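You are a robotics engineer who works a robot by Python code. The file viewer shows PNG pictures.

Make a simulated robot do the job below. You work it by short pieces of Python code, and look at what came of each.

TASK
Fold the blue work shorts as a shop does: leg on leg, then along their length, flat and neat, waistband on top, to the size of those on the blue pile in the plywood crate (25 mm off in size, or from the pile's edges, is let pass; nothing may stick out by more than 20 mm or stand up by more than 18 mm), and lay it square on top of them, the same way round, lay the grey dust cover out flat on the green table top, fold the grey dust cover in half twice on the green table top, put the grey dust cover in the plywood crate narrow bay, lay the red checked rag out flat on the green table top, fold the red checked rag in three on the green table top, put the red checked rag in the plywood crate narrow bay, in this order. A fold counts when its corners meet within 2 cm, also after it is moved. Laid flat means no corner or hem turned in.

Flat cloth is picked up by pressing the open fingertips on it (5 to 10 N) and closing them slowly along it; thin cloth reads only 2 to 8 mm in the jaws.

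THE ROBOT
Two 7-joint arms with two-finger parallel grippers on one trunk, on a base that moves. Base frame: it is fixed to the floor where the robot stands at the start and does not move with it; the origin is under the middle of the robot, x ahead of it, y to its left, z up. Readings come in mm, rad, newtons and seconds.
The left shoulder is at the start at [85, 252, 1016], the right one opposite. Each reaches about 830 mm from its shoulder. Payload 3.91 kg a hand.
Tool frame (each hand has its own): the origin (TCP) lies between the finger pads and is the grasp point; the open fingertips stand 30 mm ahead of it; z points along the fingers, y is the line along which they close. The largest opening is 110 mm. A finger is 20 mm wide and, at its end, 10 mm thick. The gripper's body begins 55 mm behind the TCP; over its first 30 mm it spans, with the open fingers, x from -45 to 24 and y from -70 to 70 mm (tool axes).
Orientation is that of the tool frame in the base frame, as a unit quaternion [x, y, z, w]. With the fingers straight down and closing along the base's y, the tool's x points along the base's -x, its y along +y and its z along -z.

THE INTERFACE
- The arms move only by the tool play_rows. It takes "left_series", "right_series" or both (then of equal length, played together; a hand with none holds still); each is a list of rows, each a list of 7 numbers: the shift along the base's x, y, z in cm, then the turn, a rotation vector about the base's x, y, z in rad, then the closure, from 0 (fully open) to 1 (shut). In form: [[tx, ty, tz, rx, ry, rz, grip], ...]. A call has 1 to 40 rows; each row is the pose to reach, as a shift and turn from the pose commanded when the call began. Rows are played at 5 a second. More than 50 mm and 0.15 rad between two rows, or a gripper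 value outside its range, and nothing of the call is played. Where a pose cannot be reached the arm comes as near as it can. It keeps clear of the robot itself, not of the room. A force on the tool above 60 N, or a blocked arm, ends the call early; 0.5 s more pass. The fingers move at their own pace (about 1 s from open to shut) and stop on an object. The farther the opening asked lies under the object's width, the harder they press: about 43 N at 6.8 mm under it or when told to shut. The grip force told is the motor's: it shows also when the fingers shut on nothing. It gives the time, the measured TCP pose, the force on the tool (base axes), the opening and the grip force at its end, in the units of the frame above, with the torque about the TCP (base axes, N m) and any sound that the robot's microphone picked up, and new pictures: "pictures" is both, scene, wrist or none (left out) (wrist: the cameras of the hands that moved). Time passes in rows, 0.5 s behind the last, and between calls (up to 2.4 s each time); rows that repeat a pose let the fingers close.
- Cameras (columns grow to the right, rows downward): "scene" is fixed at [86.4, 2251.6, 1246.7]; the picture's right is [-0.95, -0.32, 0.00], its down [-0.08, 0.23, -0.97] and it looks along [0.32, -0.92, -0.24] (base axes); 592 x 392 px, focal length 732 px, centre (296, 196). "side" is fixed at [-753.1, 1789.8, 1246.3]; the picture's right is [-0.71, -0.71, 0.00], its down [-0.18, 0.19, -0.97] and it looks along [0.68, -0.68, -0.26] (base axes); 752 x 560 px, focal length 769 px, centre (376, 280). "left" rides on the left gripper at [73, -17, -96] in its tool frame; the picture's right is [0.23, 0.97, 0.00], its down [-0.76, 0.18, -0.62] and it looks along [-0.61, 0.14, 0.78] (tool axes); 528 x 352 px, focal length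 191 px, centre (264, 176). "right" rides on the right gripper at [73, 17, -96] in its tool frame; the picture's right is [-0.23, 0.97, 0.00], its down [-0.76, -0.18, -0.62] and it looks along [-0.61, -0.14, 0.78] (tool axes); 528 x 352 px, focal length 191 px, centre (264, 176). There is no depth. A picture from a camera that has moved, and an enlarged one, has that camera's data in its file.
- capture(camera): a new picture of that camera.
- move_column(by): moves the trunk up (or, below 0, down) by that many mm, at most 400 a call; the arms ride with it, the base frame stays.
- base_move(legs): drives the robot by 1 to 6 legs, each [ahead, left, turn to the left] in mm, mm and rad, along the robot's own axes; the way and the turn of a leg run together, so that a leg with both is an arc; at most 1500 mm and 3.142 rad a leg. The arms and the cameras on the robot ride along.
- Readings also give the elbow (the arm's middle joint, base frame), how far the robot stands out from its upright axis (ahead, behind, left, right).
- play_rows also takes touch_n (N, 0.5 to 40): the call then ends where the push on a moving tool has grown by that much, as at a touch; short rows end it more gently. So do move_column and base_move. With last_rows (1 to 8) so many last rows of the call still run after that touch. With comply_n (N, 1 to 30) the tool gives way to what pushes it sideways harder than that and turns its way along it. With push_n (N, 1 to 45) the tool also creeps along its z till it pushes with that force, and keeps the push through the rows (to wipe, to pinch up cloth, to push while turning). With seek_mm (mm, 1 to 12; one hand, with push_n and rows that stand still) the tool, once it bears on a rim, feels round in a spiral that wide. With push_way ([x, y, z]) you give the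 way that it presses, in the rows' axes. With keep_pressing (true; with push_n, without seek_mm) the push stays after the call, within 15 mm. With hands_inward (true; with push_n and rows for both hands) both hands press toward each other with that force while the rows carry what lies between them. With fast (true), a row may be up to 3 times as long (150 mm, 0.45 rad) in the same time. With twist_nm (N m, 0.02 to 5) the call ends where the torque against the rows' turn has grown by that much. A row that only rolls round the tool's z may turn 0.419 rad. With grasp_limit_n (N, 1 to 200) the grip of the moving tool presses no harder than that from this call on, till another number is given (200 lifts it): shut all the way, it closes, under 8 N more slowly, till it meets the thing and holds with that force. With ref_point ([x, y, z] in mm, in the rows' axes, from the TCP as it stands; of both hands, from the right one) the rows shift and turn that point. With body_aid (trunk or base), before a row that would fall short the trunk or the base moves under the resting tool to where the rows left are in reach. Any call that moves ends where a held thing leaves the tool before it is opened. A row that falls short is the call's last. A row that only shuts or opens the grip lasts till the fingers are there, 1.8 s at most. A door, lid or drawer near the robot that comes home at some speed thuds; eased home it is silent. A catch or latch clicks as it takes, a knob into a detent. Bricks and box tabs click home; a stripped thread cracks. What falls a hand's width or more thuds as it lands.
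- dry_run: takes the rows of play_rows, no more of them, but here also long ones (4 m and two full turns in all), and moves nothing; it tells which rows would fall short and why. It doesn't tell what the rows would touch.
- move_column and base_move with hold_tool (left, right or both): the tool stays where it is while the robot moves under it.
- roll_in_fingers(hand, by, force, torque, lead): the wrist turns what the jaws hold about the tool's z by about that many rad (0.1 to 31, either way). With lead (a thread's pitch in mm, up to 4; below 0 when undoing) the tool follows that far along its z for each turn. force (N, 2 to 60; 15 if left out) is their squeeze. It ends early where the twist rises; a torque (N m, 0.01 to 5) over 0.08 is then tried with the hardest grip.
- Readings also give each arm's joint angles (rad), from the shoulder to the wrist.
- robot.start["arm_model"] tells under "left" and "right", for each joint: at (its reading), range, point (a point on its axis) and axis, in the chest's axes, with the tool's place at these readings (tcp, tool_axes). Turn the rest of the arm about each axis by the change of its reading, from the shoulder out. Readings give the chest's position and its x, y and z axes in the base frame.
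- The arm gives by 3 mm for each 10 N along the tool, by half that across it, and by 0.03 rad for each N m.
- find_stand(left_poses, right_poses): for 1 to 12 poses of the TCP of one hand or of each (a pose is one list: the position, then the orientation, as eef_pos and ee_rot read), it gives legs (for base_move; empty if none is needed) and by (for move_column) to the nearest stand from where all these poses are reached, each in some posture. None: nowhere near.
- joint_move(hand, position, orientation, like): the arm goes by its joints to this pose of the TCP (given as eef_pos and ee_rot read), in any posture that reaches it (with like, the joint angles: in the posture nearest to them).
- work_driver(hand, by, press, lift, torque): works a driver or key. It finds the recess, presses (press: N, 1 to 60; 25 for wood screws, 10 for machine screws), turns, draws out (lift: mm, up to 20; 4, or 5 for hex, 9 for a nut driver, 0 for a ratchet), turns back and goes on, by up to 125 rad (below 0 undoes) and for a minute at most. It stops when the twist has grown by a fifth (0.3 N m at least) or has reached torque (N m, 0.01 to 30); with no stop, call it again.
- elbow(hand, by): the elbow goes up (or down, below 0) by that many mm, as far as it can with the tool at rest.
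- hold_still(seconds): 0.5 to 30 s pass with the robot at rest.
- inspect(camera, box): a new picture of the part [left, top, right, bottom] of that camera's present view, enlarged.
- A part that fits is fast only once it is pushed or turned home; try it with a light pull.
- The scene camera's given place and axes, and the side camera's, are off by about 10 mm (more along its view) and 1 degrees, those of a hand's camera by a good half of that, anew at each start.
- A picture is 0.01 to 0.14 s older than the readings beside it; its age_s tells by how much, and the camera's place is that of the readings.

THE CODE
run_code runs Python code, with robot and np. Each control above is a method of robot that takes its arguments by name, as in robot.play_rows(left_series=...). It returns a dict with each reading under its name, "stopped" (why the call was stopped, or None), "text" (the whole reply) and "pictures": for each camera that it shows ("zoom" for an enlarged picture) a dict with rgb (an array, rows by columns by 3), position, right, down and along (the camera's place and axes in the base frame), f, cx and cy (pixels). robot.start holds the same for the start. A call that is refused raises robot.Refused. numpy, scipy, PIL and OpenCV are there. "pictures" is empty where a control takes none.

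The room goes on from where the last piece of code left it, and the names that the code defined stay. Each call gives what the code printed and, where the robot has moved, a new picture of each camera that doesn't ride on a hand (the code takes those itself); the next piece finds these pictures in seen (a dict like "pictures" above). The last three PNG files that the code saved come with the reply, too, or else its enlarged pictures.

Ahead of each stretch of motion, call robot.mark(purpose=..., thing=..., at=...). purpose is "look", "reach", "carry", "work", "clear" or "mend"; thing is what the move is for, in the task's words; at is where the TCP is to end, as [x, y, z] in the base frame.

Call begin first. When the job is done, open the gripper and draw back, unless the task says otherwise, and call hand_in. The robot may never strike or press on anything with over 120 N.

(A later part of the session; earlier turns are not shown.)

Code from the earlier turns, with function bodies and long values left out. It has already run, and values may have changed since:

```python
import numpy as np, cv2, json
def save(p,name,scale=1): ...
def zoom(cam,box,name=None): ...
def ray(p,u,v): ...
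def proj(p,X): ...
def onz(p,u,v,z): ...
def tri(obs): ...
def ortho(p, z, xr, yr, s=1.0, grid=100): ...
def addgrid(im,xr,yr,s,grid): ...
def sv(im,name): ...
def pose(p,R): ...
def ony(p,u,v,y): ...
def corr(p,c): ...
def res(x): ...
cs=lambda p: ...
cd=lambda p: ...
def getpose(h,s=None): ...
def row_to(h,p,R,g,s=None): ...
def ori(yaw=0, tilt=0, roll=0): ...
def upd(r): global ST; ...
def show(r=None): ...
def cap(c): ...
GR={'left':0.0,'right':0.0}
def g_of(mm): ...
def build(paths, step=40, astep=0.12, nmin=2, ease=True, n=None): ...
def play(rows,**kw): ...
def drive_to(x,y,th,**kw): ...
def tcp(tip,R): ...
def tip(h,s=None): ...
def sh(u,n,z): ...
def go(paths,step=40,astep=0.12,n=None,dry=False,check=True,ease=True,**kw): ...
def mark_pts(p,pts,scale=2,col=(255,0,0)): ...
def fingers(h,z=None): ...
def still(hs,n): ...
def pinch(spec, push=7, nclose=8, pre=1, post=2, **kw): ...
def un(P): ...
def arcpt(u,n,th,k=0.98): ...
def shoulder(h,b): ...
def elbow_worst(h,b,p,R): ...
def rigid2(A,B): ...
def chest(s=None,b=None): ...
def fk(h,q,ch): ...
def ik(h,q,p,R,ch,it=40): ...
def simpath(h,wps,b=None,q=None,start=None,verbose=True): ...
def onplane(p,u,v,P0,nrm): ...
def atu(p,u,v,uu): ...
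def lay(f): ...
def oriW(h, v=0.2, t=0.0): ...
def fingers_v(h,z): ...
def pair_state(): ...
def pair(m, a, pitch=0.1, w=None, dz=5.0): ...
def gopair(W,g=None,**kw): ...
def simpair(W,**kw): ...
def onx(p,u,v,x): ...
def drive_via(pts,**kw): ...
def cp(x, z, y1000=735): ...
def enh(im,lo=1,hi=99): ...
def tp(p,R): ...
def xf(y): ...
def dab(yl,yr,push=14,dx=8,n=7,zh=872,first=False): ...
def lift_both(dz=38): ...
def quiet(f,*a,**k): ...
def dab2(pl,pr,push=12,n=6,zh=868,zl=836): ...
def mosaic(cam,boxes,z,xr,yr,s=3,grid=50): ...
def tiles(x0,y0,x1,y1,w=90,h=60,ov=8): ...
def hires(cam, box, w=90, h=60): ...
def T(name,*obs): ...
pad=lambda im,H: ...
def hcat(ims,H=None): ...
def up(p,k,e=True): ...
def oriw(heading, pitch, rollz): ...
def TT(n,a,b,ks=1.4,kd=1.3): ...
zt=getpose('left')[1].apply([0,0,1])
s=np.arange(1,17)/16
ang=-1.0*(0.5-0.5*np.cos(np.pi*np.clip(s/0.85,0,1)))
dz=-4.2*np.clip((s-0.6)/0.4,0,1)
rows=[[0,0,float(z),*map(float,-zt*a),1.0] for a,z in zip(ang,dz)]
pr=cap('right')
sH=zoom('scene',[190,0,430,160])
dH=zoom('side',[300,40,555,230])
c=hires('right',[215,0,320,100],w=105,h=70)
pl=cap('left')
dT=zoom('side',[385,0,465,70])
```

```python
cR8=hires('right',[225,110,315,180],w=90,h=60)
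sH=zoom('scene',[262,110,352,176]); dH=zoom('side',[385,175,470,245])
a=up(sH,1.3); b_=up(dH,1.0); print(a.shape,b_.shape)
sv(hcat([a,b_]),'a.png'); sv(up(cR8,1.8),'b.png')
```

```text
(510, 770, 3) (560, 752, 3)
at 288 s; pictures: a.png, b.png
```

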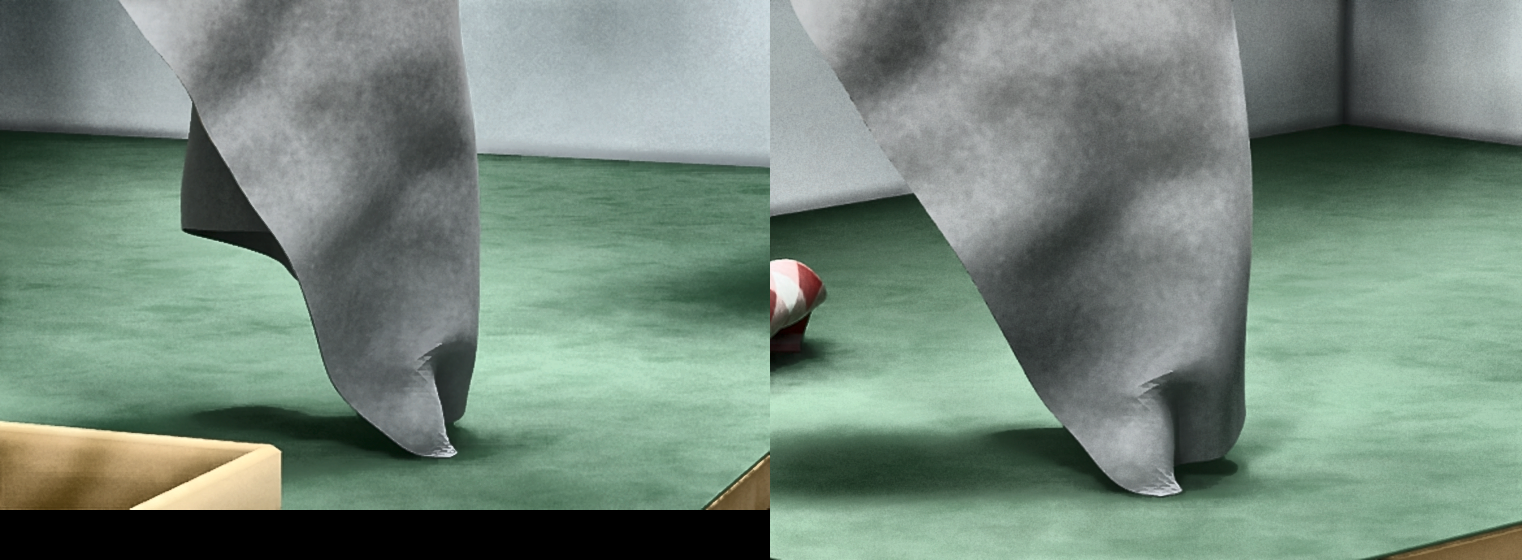

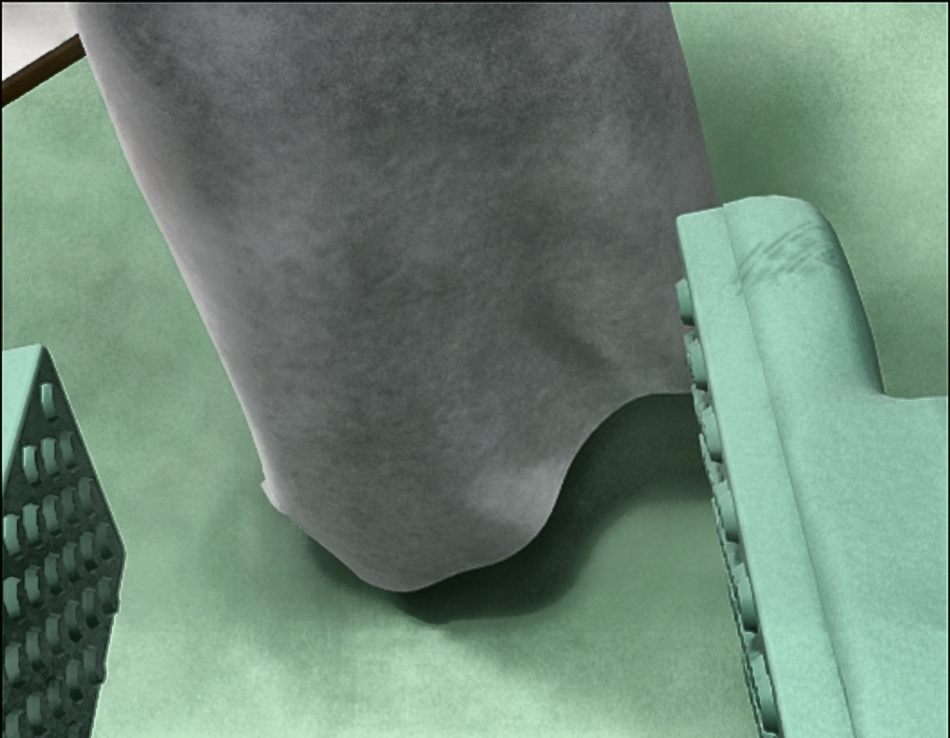

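```python
S=cs(sH); D=cd(dH)
T('D',(S,1.3,456,453),(D,1.0,1181-770,491),(cR8,1.8,263,485))
T('Dlong',(S,1.3,412,453),(D,1.0,1125-770,490))
T('Dlong2',(S,1.3,335,385),(D,1.0,1050-770,410))
T('short',(S,1.3,464,418),(D,1.0,1235-770,453),(cR8,1.8,405,592))
T('crease',(S,1.3,440,345),(D,1.0,1172-770,375))
for u,v in [(540,535),(650,393)]: print([onz(cR8,u/1.8,v/1.8,z).round(0) for z in (800,820,840)])
```

```text
D (array([740.2,  74.7, 785. ]), [2.3, 9.9, 11.2])
Dlong (array([759.6,  69.8, 780. ]), [0.7, 0.7])
Dlong2 (array([790.5,  78.6, 807.9]), [0.9, 0.9])
short (array([756.2,  19.9, 788.5]), [4.5, 6.3, 10.5])
crease (array([753.6,  51. , 822.5]), [0.7, 0.7])
[array([803.,  13., 800.]), array([800.,   2., 820.]), array([797.,  -9., 840.])]
[array([851.,  32., 800.]), array([846.,  20., 820.]), array([840.,   8., 840.])]
at 288 s; pictures: none, as the robot has not moved
```

```python
WL=[([850,35,1355],oriw(-0.4,0.58,0.3)),([935,-5,1285],oriw(-0.4,0.8,-0.1))]
RD=ori(-2.0,0,0)
WR=[([715,-150,1090],oriw(1.15,0.55,-2.0)),([715,-70,1020],RD)]
wl=[tp(p,R) for p,R in WL]; wr=[(tcp(p,R),R,g_of(36)) for p,R in WR]
simpath('left',[(p,R) for p,R,g in wl]); simpath('right',[(p,R) for p,R,g in wr])
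robot.mark(purpose='reach',thing='grey dust cover',at=[float(v) for v in wr[-1][0]])
go({'left':wl,'right':wr},step=25,astep=0.11)
pr=cap('right'); sv(up(pr,2,False),'h.png')
sH=zoom('scene',[245,100,355,180]); dH=zoom('side',[370,165,475,245])
sv(hcat([up(sH,1.3),up(dH,1.0)]),'a.png')
```

```text
left q [ 2.14  0.59 -1.65  1.58  1.45 -1.08  0.99] min margin 0.48 j6 err 0 elbow [ 604.  296. 1379.] min y 296 z 1379
right q [ 1.7   0.11 -1.62  1.63 -1.58  1.52  0.38] min margin 0.26 j4 err 0 elbow [ 670. -375. 1255.] min y -613 z 1218
stopped: None | base [328.0, -116.7, -0.0] chest [316.2, -115.8, 1260.1] out [610.0, 280.0, 480.0, 320.0]
left [914.3, 2.9, 1306.2] z [ 0.66 -0.28 -0.69] y [ 0.19  0.96 -0.21] F [0.4, 0.2, -0.6] open 1.8 gf 43.3 elb [603.0, 296.0, 1381.0] q [ 2.15  0.59 -1.66  1.58  1.46 -1.07  0.99]
right [714.3, -69.6, 1050.5] z [-0.   -0.01 -1.  ] y [ 0.91 -0.42  0.  ] F [-0.2, 0.0, 0.2] open 34.9 gf 0.1 elb [669.9, -373.0, 1253.9] q [ 1.7   0.1  -1.62  1.63 -1.58  1.53  0.38]
at 291 s; pictures: scene, side, h.png, a.png
```

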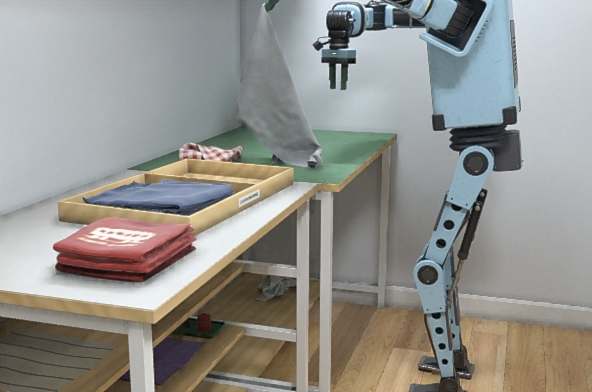

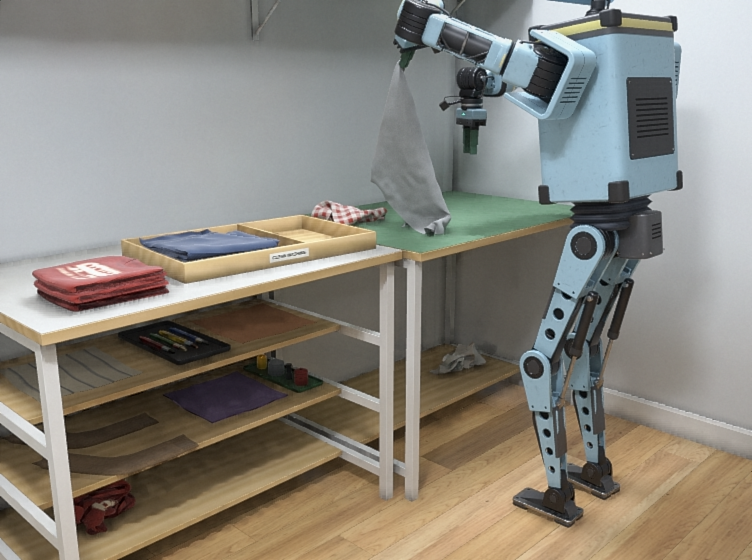

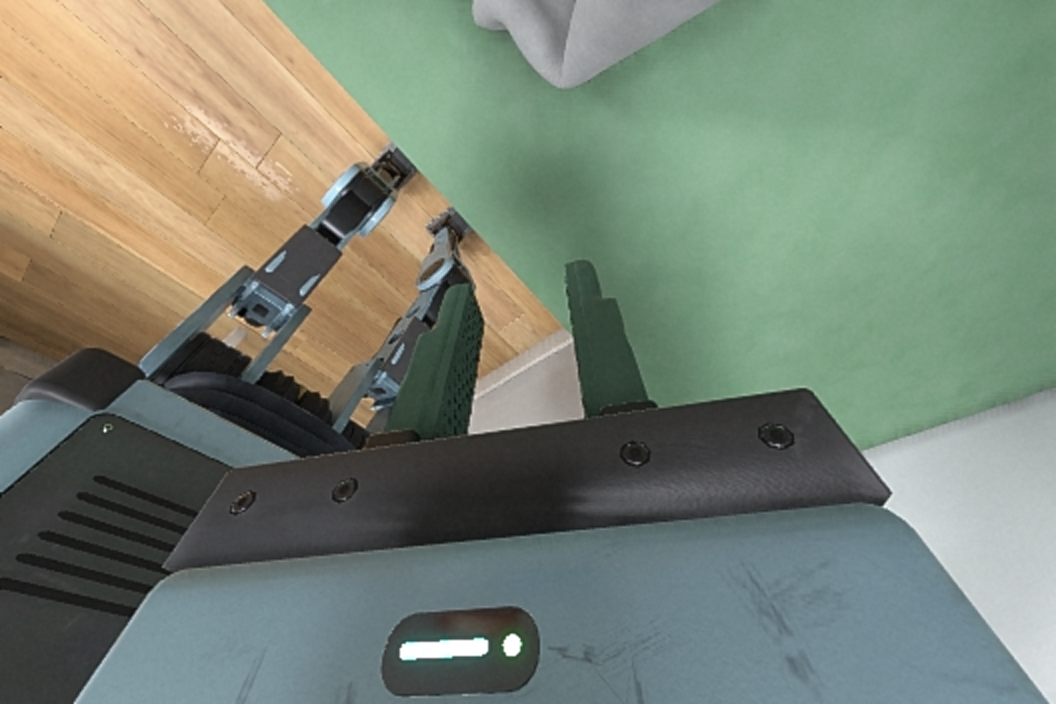

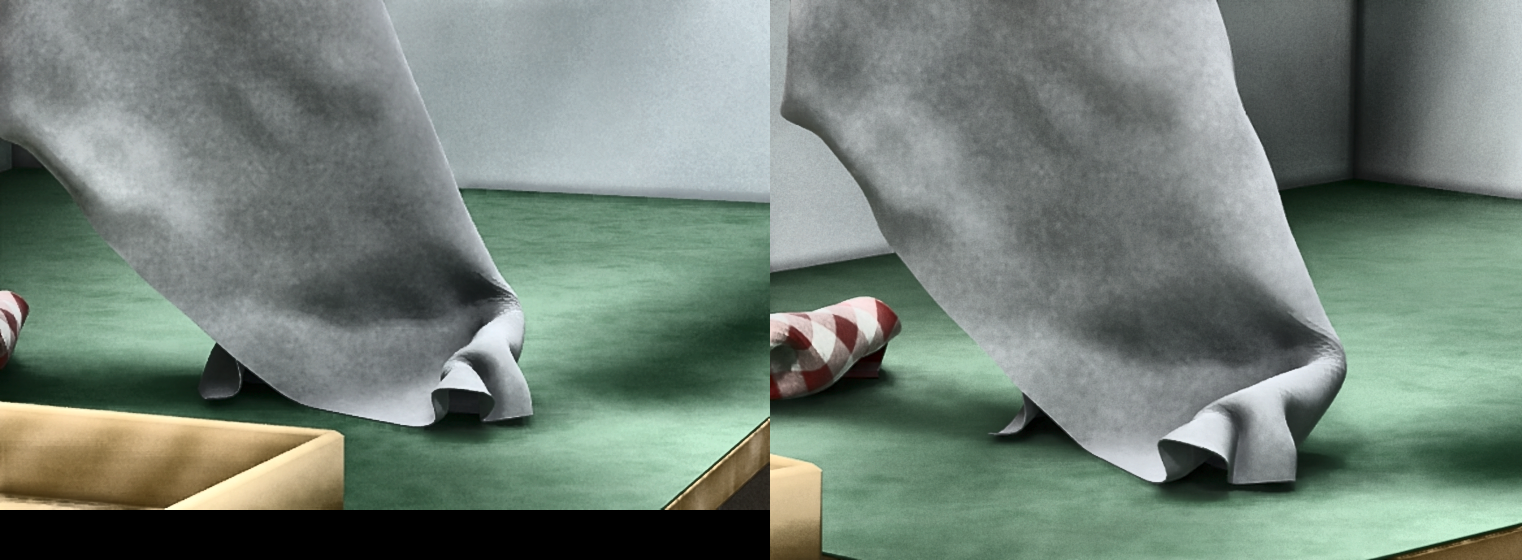

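```python
S=cs(sH); D=cd(dH)
T('p1',(S,1.3,532,416),(D,1.0,1295-770,482)); T('p2',(S,1.3,487,421),(D,1.0,1235-770,484)); T('loop',(S,1.3,438,390),(D,1.0,1162-770,440)); T('foot',(S,1.3,425,426),(D,1.0,1155-770,482))
robot.mark(purpose='reach',thing='grey dust cover',at=[742,62,812])
go({'right':[(tcp([735,62,985],RD),RD,None)]},step=35)
cR9=hires('right',[205,50,335,150],w=130,h=87); sv(up(cR9,2.0),'a.png')
sv(ortho(cR9,785,(690,850),(-30,130),5,10),'o.png')
```

```text
p1 (array([734.6,  11.2, 782.2]), [0.1, 0.1])
p2 (array([753.1,  29.6, 781.5]), [0.4, 0.4])
loop (array([770.6,  58.5, 802.1]), [0.0, 0.0])
foot (array([778.9,  53.1, 781.8]), [0.2, 0.2])
DRY 5 right hand would fall short: row 5 (row 5: the arm would meet the robot's body; short by 4.0 mm and 0.0 rad; the last pose is in reach with the trunk moved by -50.0 mm; with body_aid the robot looks for a place from which the rows are in reach)
Traceback (most recent call last):
  File "code139", line 4, in <module>
    go({'right':[(tcp([735,62,985],RD),RD,None)]},step=35)
    ~~^^^^^^^^^^^^^^^^^^^^^^^^^^^^^^^^^^^^^^^^^^^^^^^^^^^^
  File "code19", line 11, in go
    raise RuntimeError('not in reach')
RuntimeError: not in reach
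at 292 s; pictures: scene, side
```

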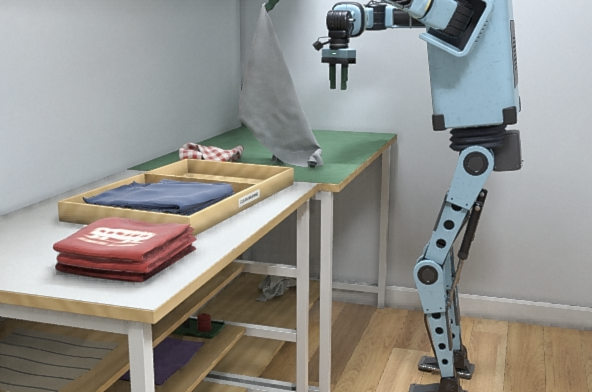

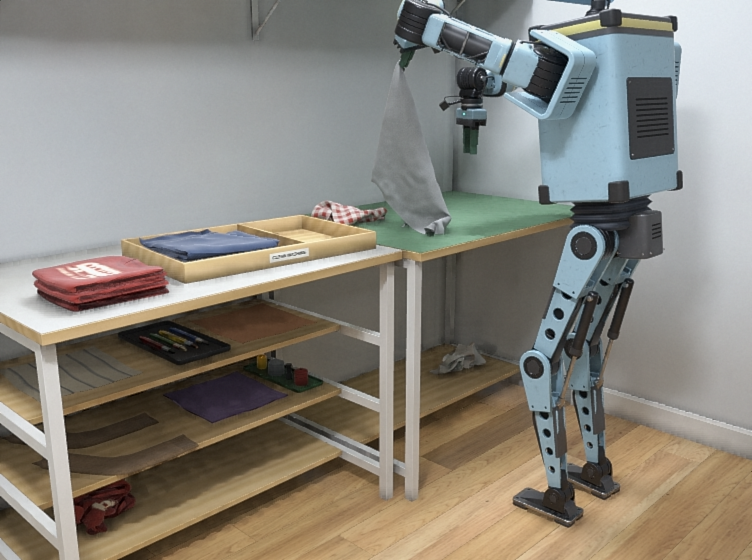

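```python
robot.mark(purpose='reach',thing='grey dust cover',at=[735,15,812])
go({'right':[(tcp([725,20,1020],RD),RD,None)]},step=35)
cR9=hires('right',[215,30,345,130],w=130,h=87); sv(up(cR9,2.0),'a.png')
r=upd(robot.move_column(by=-130,hold_tool='left')); show()
cR10=hires('right',[190,20,380,150],w=130,h=87); sv(up(cR10,1.6),'b.png')
sv(enh(ortho(cR10,785,(690,830),(-50,90),6,10)),'o.png')
```

```text
stopped: None | base [328.0, -116.7, -0.0] chest [316.7, -115.3, 1260.0] out [610.0, 280.0, 480.0, 320.0]
left [914.5, 3.3, 1306.5] z [ 0.66 -0.28 -0.7 ] y [ 0.19  0.96 -0.21] F [0.1, 0.6, -0.8] open 1.8 gf 42.6 elb [603.0, 296.0, 1381.0] q [ 2.15  0.59 -1.66  1.58  1.46 -1.07  0.99]
right [724.8, 20.0, 1049.5] z [ 0.  0. -1.] y [ 0.91 -0.42  0.  ] F [0.1, 0.1, 0.0] open 34.9 gf 0.1 elb [658.9, -282.0, 1251.1] q [ 1.69 -0.17 -1.61  1.28 -1.58  1.53  0.31]
stopped: None | base [328.1, -116.7, -0.0] chest [381.0, -115.7, 1126.2] out [610.0, 300.0, 470.0, 310.0]
left [914.5, 3.0, 1307.9] z [ 0.66 -0.28 -0.69] y [ 0.19  0.96 -0.21] F [0.4, 0.2, -0.6] open 1.8 gf 43.0 elb [645.1, 283.9, 1288.0] q [ 2.66  0.55 -1.42  1.49  1.6  -1.39  0.92]
right [724.9, 20.0, 920.5] z [ 0.    0.01 -1.  ] y [ 0.91 -0.42  0.  ] F [0.2, 0.0, 0.1] open 34.9 gf 0.1 elb [722.1, -290.0, 1096.9] q [ 2.   -0.15 -1.52  1.52 -1.64  1.62  0.52]
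at 296 s; pictures: scene, side, a.png, b.png, o.png
```

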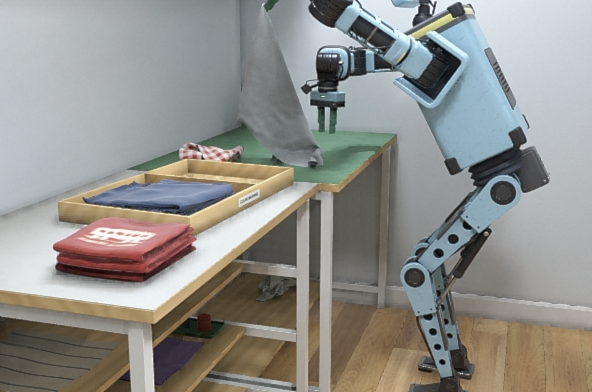

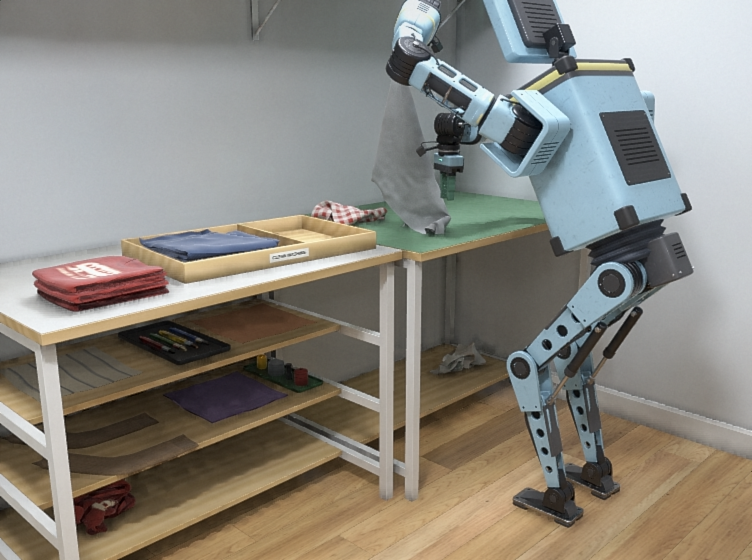

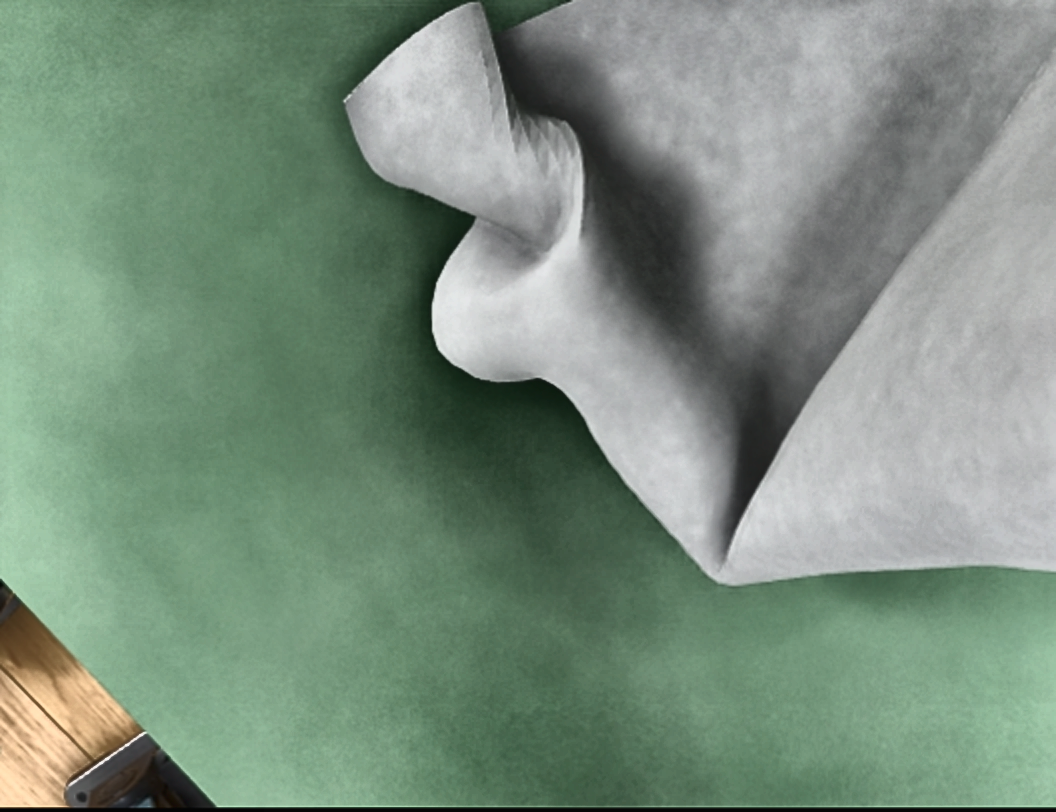

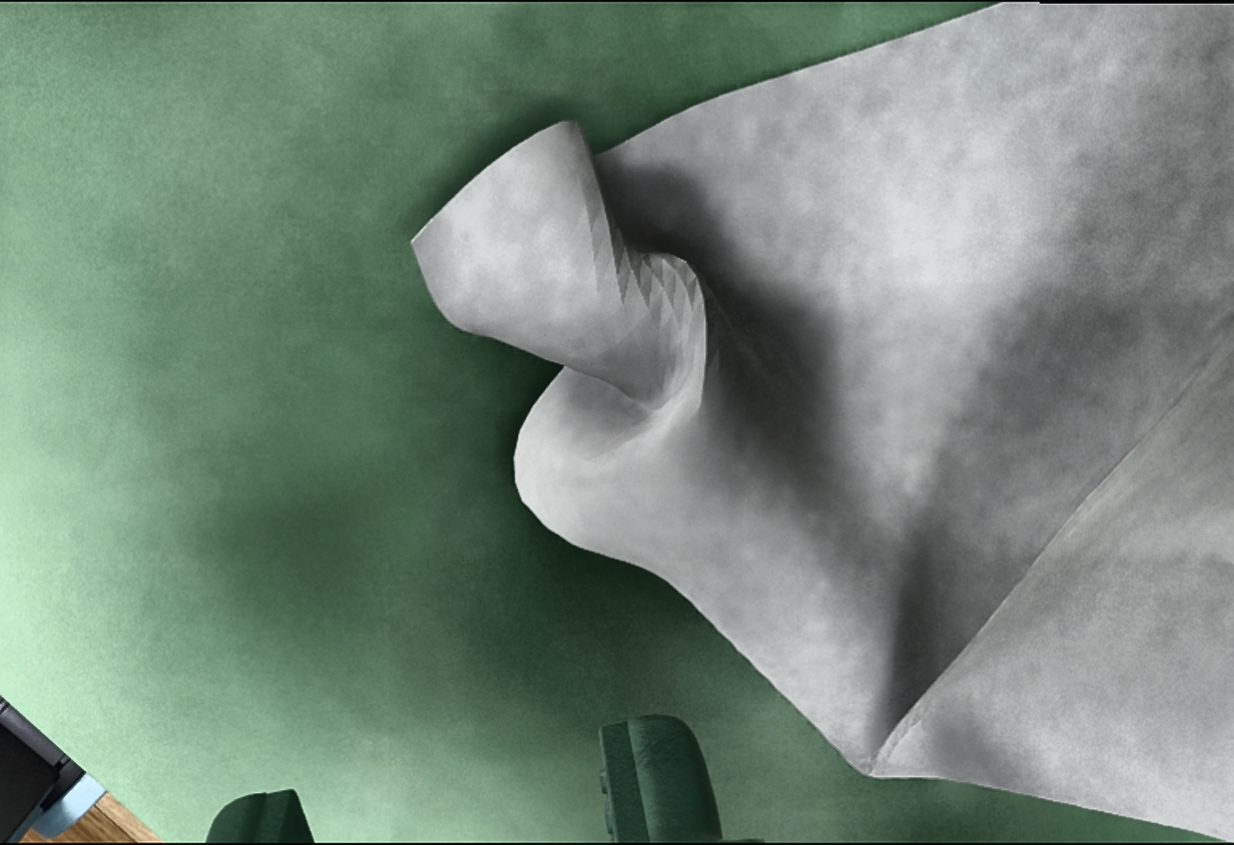

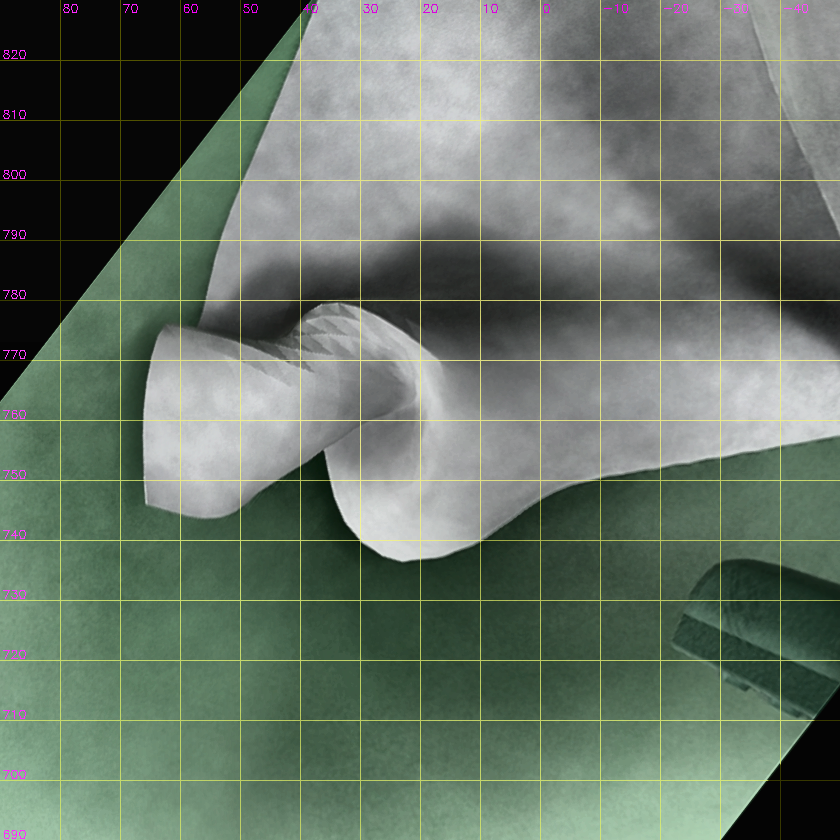

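```python
T('D',(cR9,2.0,344,101),(cR10,1.6,412,242))
T('Dk',(cR9,2.0,383,179),(cR10,1.6,455,327))
T('loopL',(cR9,2.0,478,2),(cR10,1.6,570,121))
sH=zoom('scene',[295,145,335,172]); dH=zoom('side',[418,215,454,242]); S=cs(sH); D=cd(dH)
pts=[onz(cR10,412/1.6,242/1.6,z) for z in (785,795,805)]; print(np.round(pts))
sv(hcat([mark_pts(S,pts,1.3),mark_pts(D,pts,1.0)]),'a.png')
for hd in (0,0.2,0.4):
  for pt in (0.7,0.85):
    Rg=oriw(hd,pt,-np.pi/2+hd)
    print(hd,pt,end=' '); go({'right':[(tcp([725,55,830],Rg),Rg,None),(tcp([764,60,798],Rg),Rg,None)]},dry=True)
```

```text
D (array([755.6,  71. , 877.9]), [0.5, 0.5])
Dk (array([752.3,  59.5, 854.5]), [0.4, 0.4])
loopL (array([775. ,  69.2, 883.9]), [1.8, 1.8])
[[746.  66. 785.]
 [747.  66. 795.]
 [748.  67. 805.]]
0 0.7 DRY 10 right hand would fall short: row 7 (row 7: the arm would meet the robot's body; short by 13.0 mm and 0.105 rad; no clear posture reaches the last pose from here; it does with the base 71.0 mm ahead and 71.0 to the left; it does with the tool turned by [0.0, 0.262, 0.0] rad about the base axes; with body_aid the robot looks for a place from which the rows are in reach)
0 0.85 DRY 11 right hand would fall short: row 7, 9 (row 7: the arm would meet the robot's body; short by 13.0 mm and 0.122 rad; no clear posture reaches the last pose from here; it does with the base 0.0 mm ahead and 100.0 to the left; it does with the tool turned by [0.122, 0.192, 0.14] rad about the base axes; with body_aid the robot looks for a place from which the rows are in reach)
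0.2 0.7 DRY 11 every row is in reach
0.2 0.85 DRY 12 every row is in reach
0.4 0.7 DRY 12 every row is in reach
0.4 0.85 DRY 13 every row is in reach
at 296 s; pictures: scene, side, a.png
```

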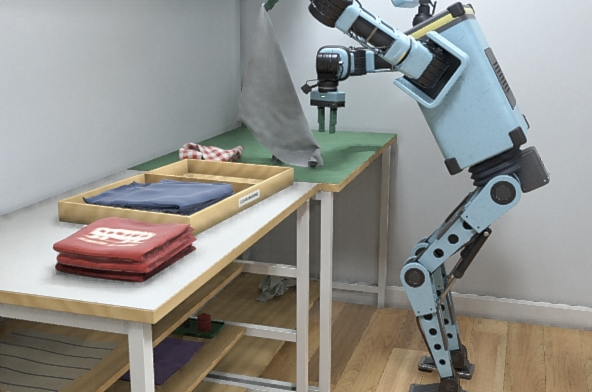

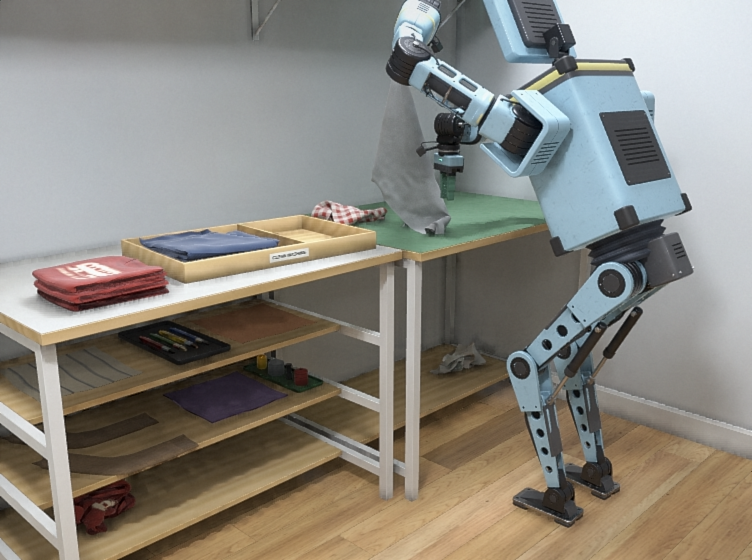

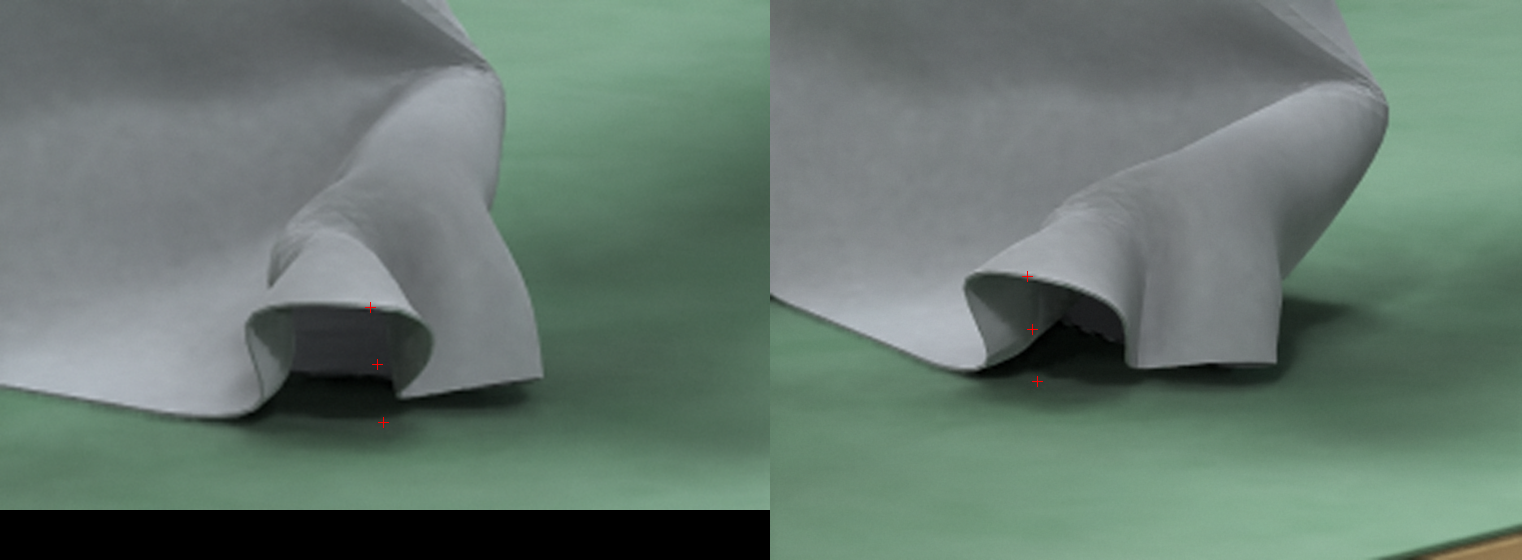

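```python
hd=0.2; Rg=oriw(hd,0.85,-np.pi/2+hd); print(Rg.apply([0,1,0]),Rg.apply([1,0,0]))
robot.mark(purpose='reach',thing='grey dust cover',at=[float(v) for v in tcp([769,62,799],Rg)])
Rm=oriw(hd,0.6,-np.pi/2+hd-0.15)
go({'right':[(tcp([712,45,835],Rm),Rm,g_of(30)),(tcp([722,54,803],Rg),Rg,None)]},step=25,astep=0.12)
c=hires('right',[190,60,350,180],w=160,h=107); sv(up(c,2),'b.png')
sH=zoom('scene',[295,140,355,180]); dH=zoom('side',[418,205,472,245])
sv(hcat([up(sH,1.3),up(dH,1.0)]),'a.png')
```

```text
[0.647 0.131 0.751] [-0.199  0.98   0.   ]
stopped: None | base [328.1, -116.7, -0.0] chest [381.3, -115.8, 1125.2] out [610.0, 300.0, 470.0, 320.0]
left [915.0, 3.4, 1306.9] z [ 0.66 -0.28 -0.69] y [ 0.19  0.96 -0.21] F [-0.1, 0.5, -0.8] open 1.8 gf 42.9 elb [645.1, 284.0, 1287.1] q [ 2.66  0.55 -1.42  1.48  1.6  -1.39  0.92]
right [700.4, 49.3, 822.3] z [ 0.74  0.15 -0.66] y [0.65 0.13 0.75] F [0.4, -0.1, -0.2] open 32.0 gf 0.1 elb [696.9, -240.9, 1034.9] q [ 1.84 -0.31 -1.96  1.76 -2.63  1.67  0.44]
at 300 s; pictures: scene, side, b.png, a.png
```

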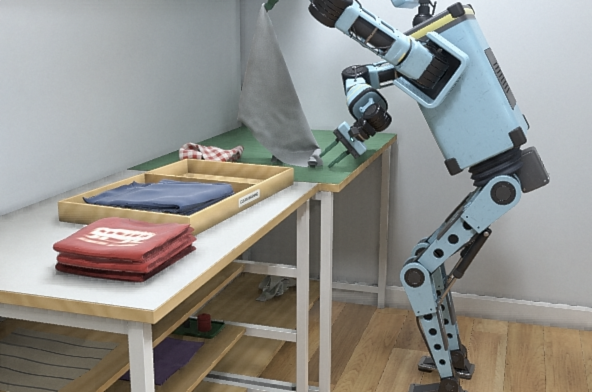

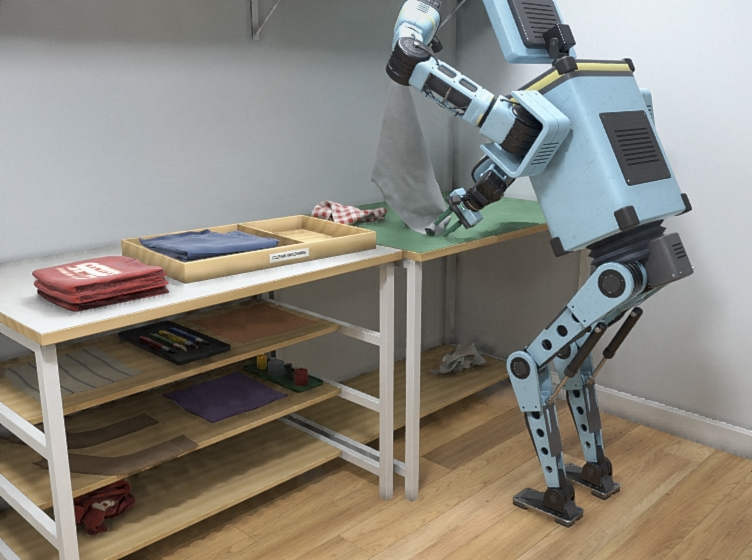

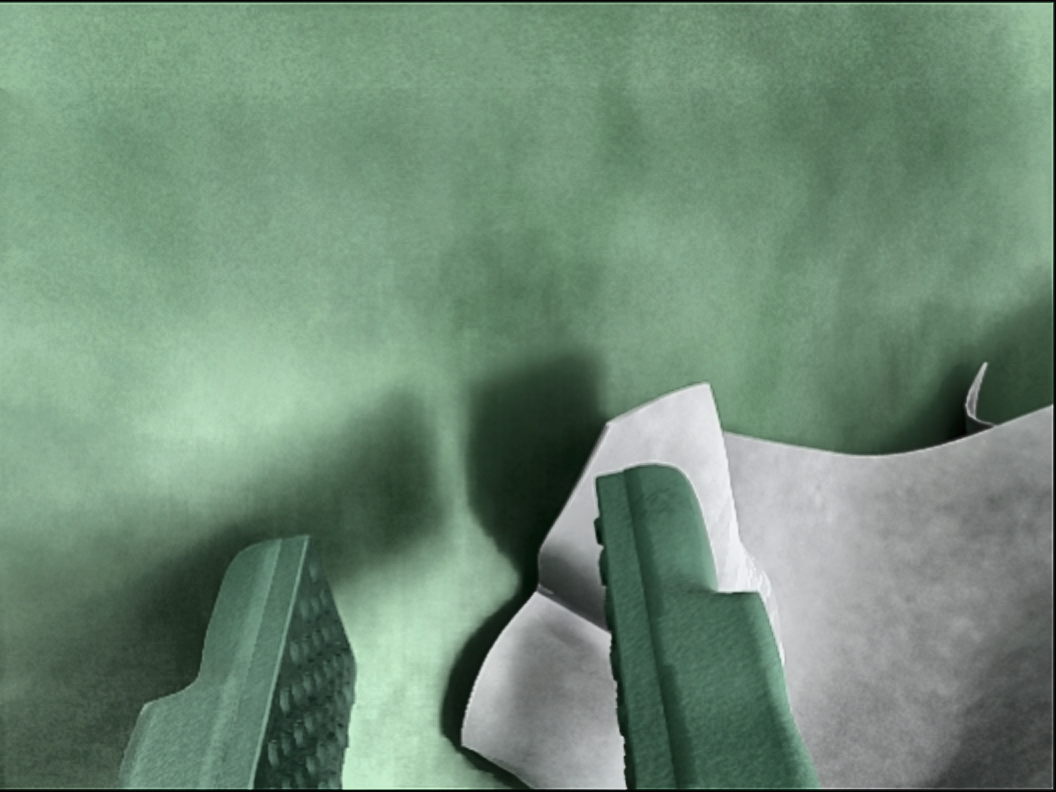

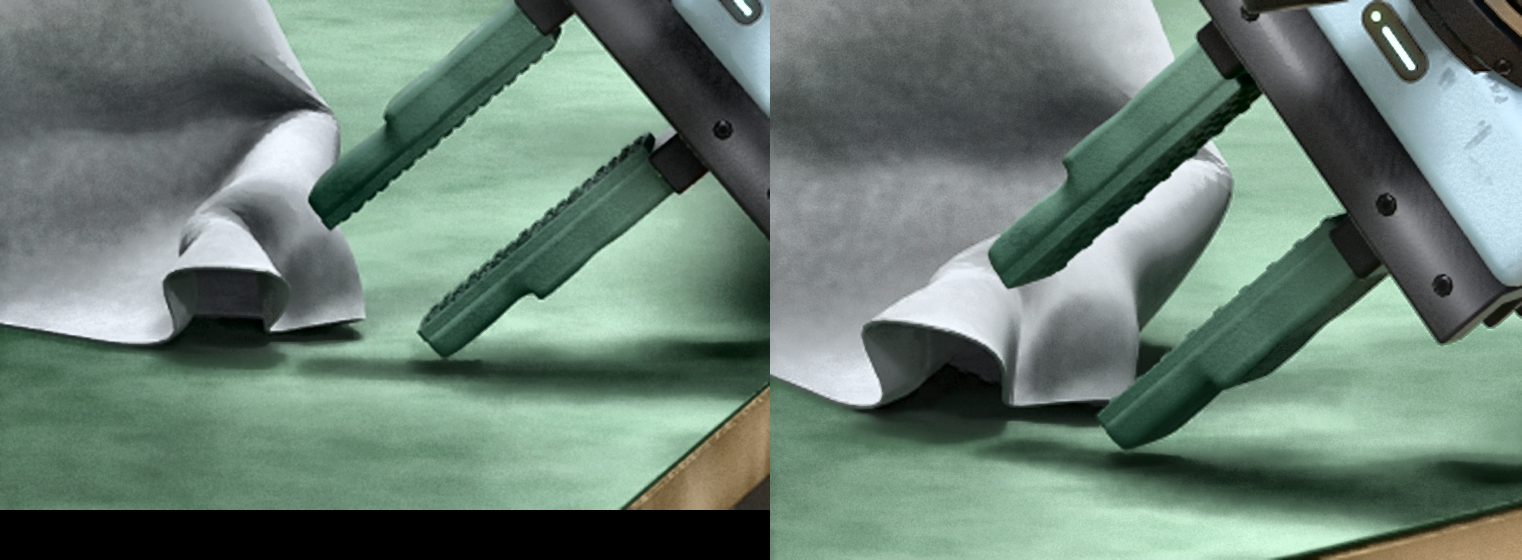

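```python
T('D',(c,2,607,425),(cR10,1.6,412,242)); T('L',(c,2,708,383),(cR10,1.6,570,121)); T('k',(c,2,540,552),(cR10,1.6,455,327)); print(tip('right'))
```

```text
D (array([747.8,  66.5, 800.8]), [0.0, 0.0])
L (array([775.1,  64.3, 797.1]), [0.5, 0.5])
k (array([744.3,  51.2, 791.7]), [1.7, 1.7])
[722.468  53.676 802.455]
at 300 s; pictures: none, as the robot has not moved
```

```python
p1=tcp([768,65,799],Rg)
rows=build({'right':[(tcp([740,60,799.5],Rg),Rg,None),(p1,Rg,None)]},step=14)['right_series']
last=rows[-1][:6]; g0=GR['right']
rows+= [last+[float(g0+(1-g0)*f)] for f in (0.35,0.7,1.0,1.0)]
r=play({'right_series':rows}); show()
c=hires('right',[190,60,350,180],w=160,h=107); sv(up(c,2),'b.png')
sH=zoom('scene',[295,140,355,180]); dH=zoom('side',[418,205,472,245])
sv(hcat([up(sH,1.3),up(dH,1.0)]),'a.png')
```

```text
stopped: None | base [328.1, -116.7, -0.0] chest [381.3, -115.9, 1125.2] out [610.0, 300.0, 470.0, 320.0]
left [915.0, 3.2, 1306.7] z [ 0.66 -0.28 -0.69] y [ 0.19  0.96 -0.21] F [0.0, 0.4, -0.7] open 1.8 gf 43.0 elb [645.1, 284.0, 1287.1] q [ 2.66  0.55 -1.42  1.48  1.6  -1.39  0.92]
right [746.1, 60.3, 818.4] z [ 0.74  0.15 -0.66] y [0.65 0.13 0.75] F [0.2, -0.1, -0.3] open 1.4 gf 19.2 elb [700.0, -246.0, 1038.9] q [ 1.86 -0.29 -1.95  1.63 -2.63  1.54  0.36]
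at 309 s; pictures: scene, side, b.png, a.png
```

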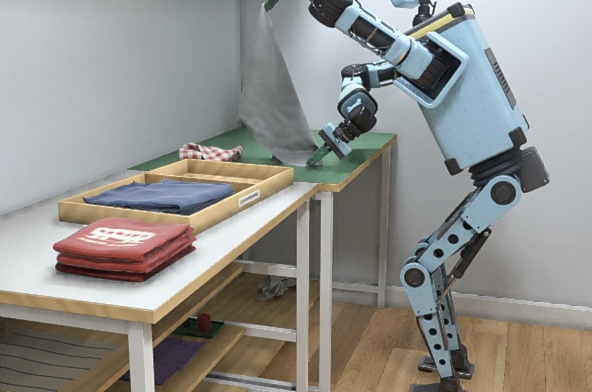

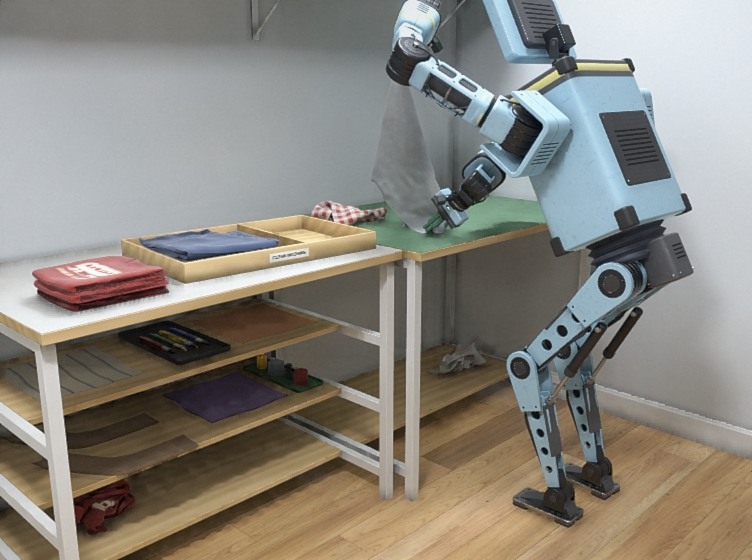

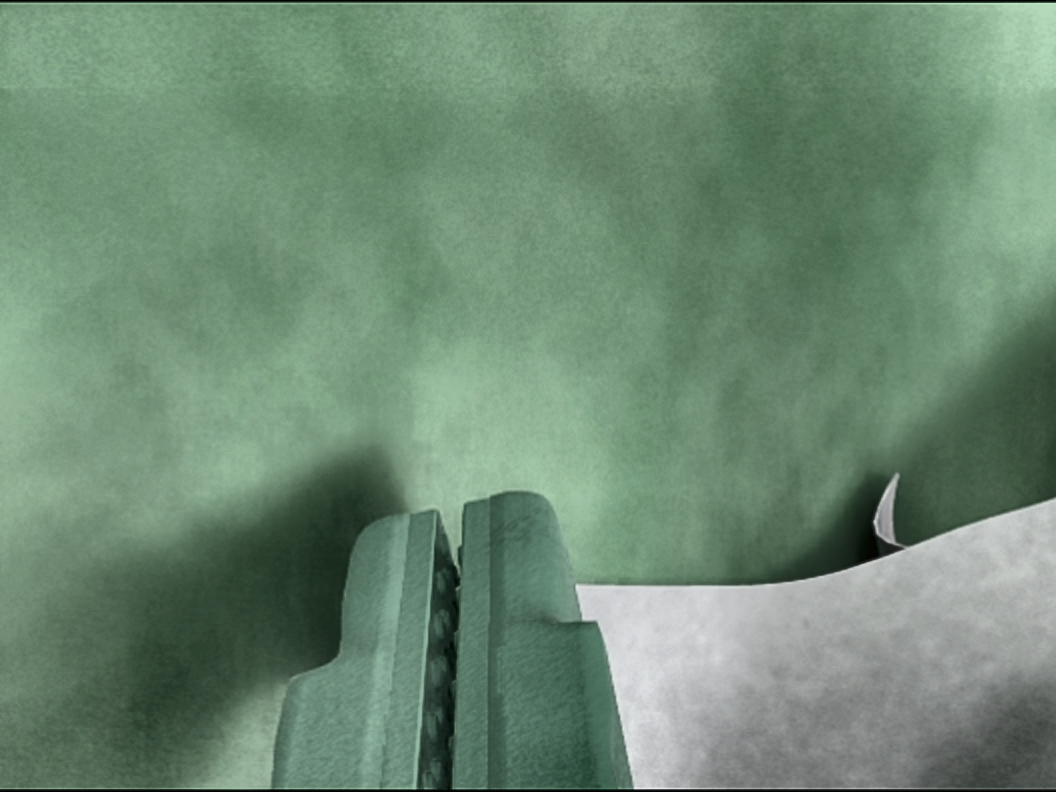

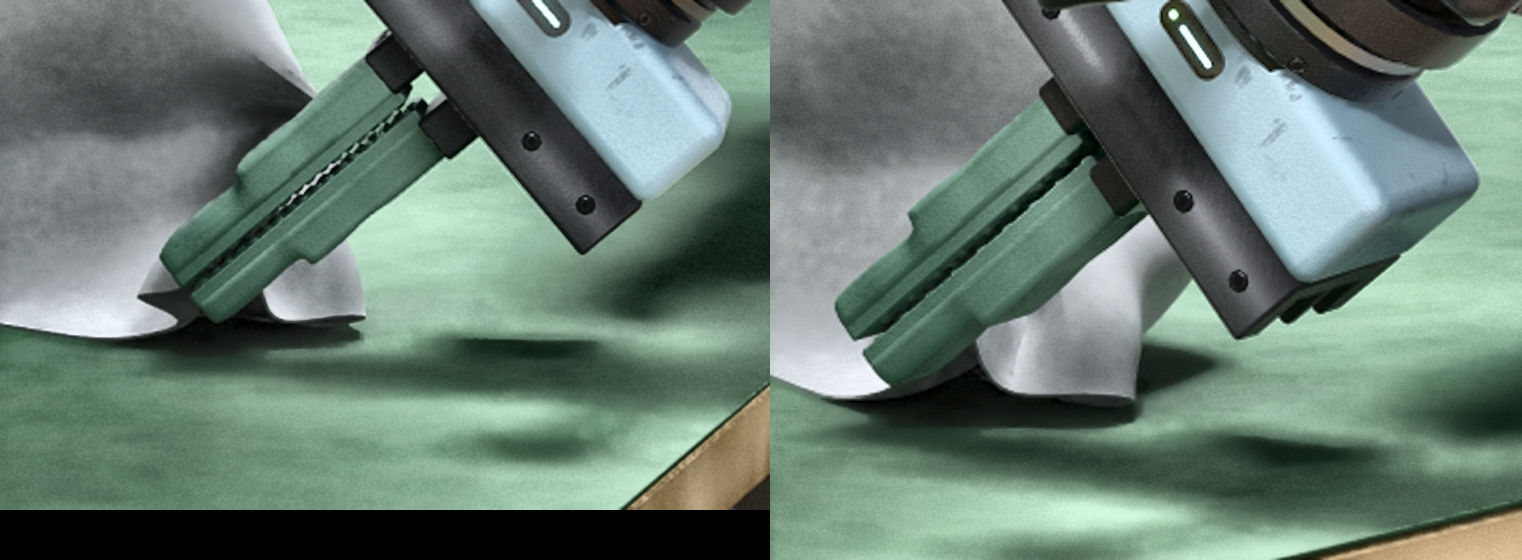

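```python
Rr1=oriw(0.5,0.7,-1.35)
robot.mark(purpose='work',thing='grey dust cover',at=[830,-400,1120])
go({'left':[tp([925,20,1275],oriw(-0.4,0.8,-0.1)),tp([905,70,1250],oriw(-0.45,0.8,-0.2))],'right':[tp([760,40,840],Rg),tp([755,-50,905],Rr1)]},step=22)
c=hires('right',[190,60,350,180],w=160,h=107); sv(up(c,2),'b.png')
```

```text
stopped: None | base [328.1, -116.7, -0.0] chest [381.2, -115.9, 1125.6] out [580.0, 300.0, 550.0, 360.0]
left [885.7, 80.0, 1270.9] z [ 0.64 -0.31 -0.7 ] y [ 0.26  0.95 -0.18] F [-0.3, 0.0, -0.9] open 1.8 gf 42.9 elb [610.0, 358.1, 1249.8] q [ 2.62  0.82 -1.4   1.72  1.64 -1.37  0.8 ]
right [737.4, -59.2, 927.8] z [ 0.56  0.31 -0.77] y [0.78 0.11 0.62] F [0.3, 0.1, 0.1] open 1.4 gf 18.8 elb [729.1, -409.9, 1093.8] q [ 2.01  0.21 -1.67  2.2  -2.38  1.48  0.26]
at 312 s; pictures: scene, side, b.png
```

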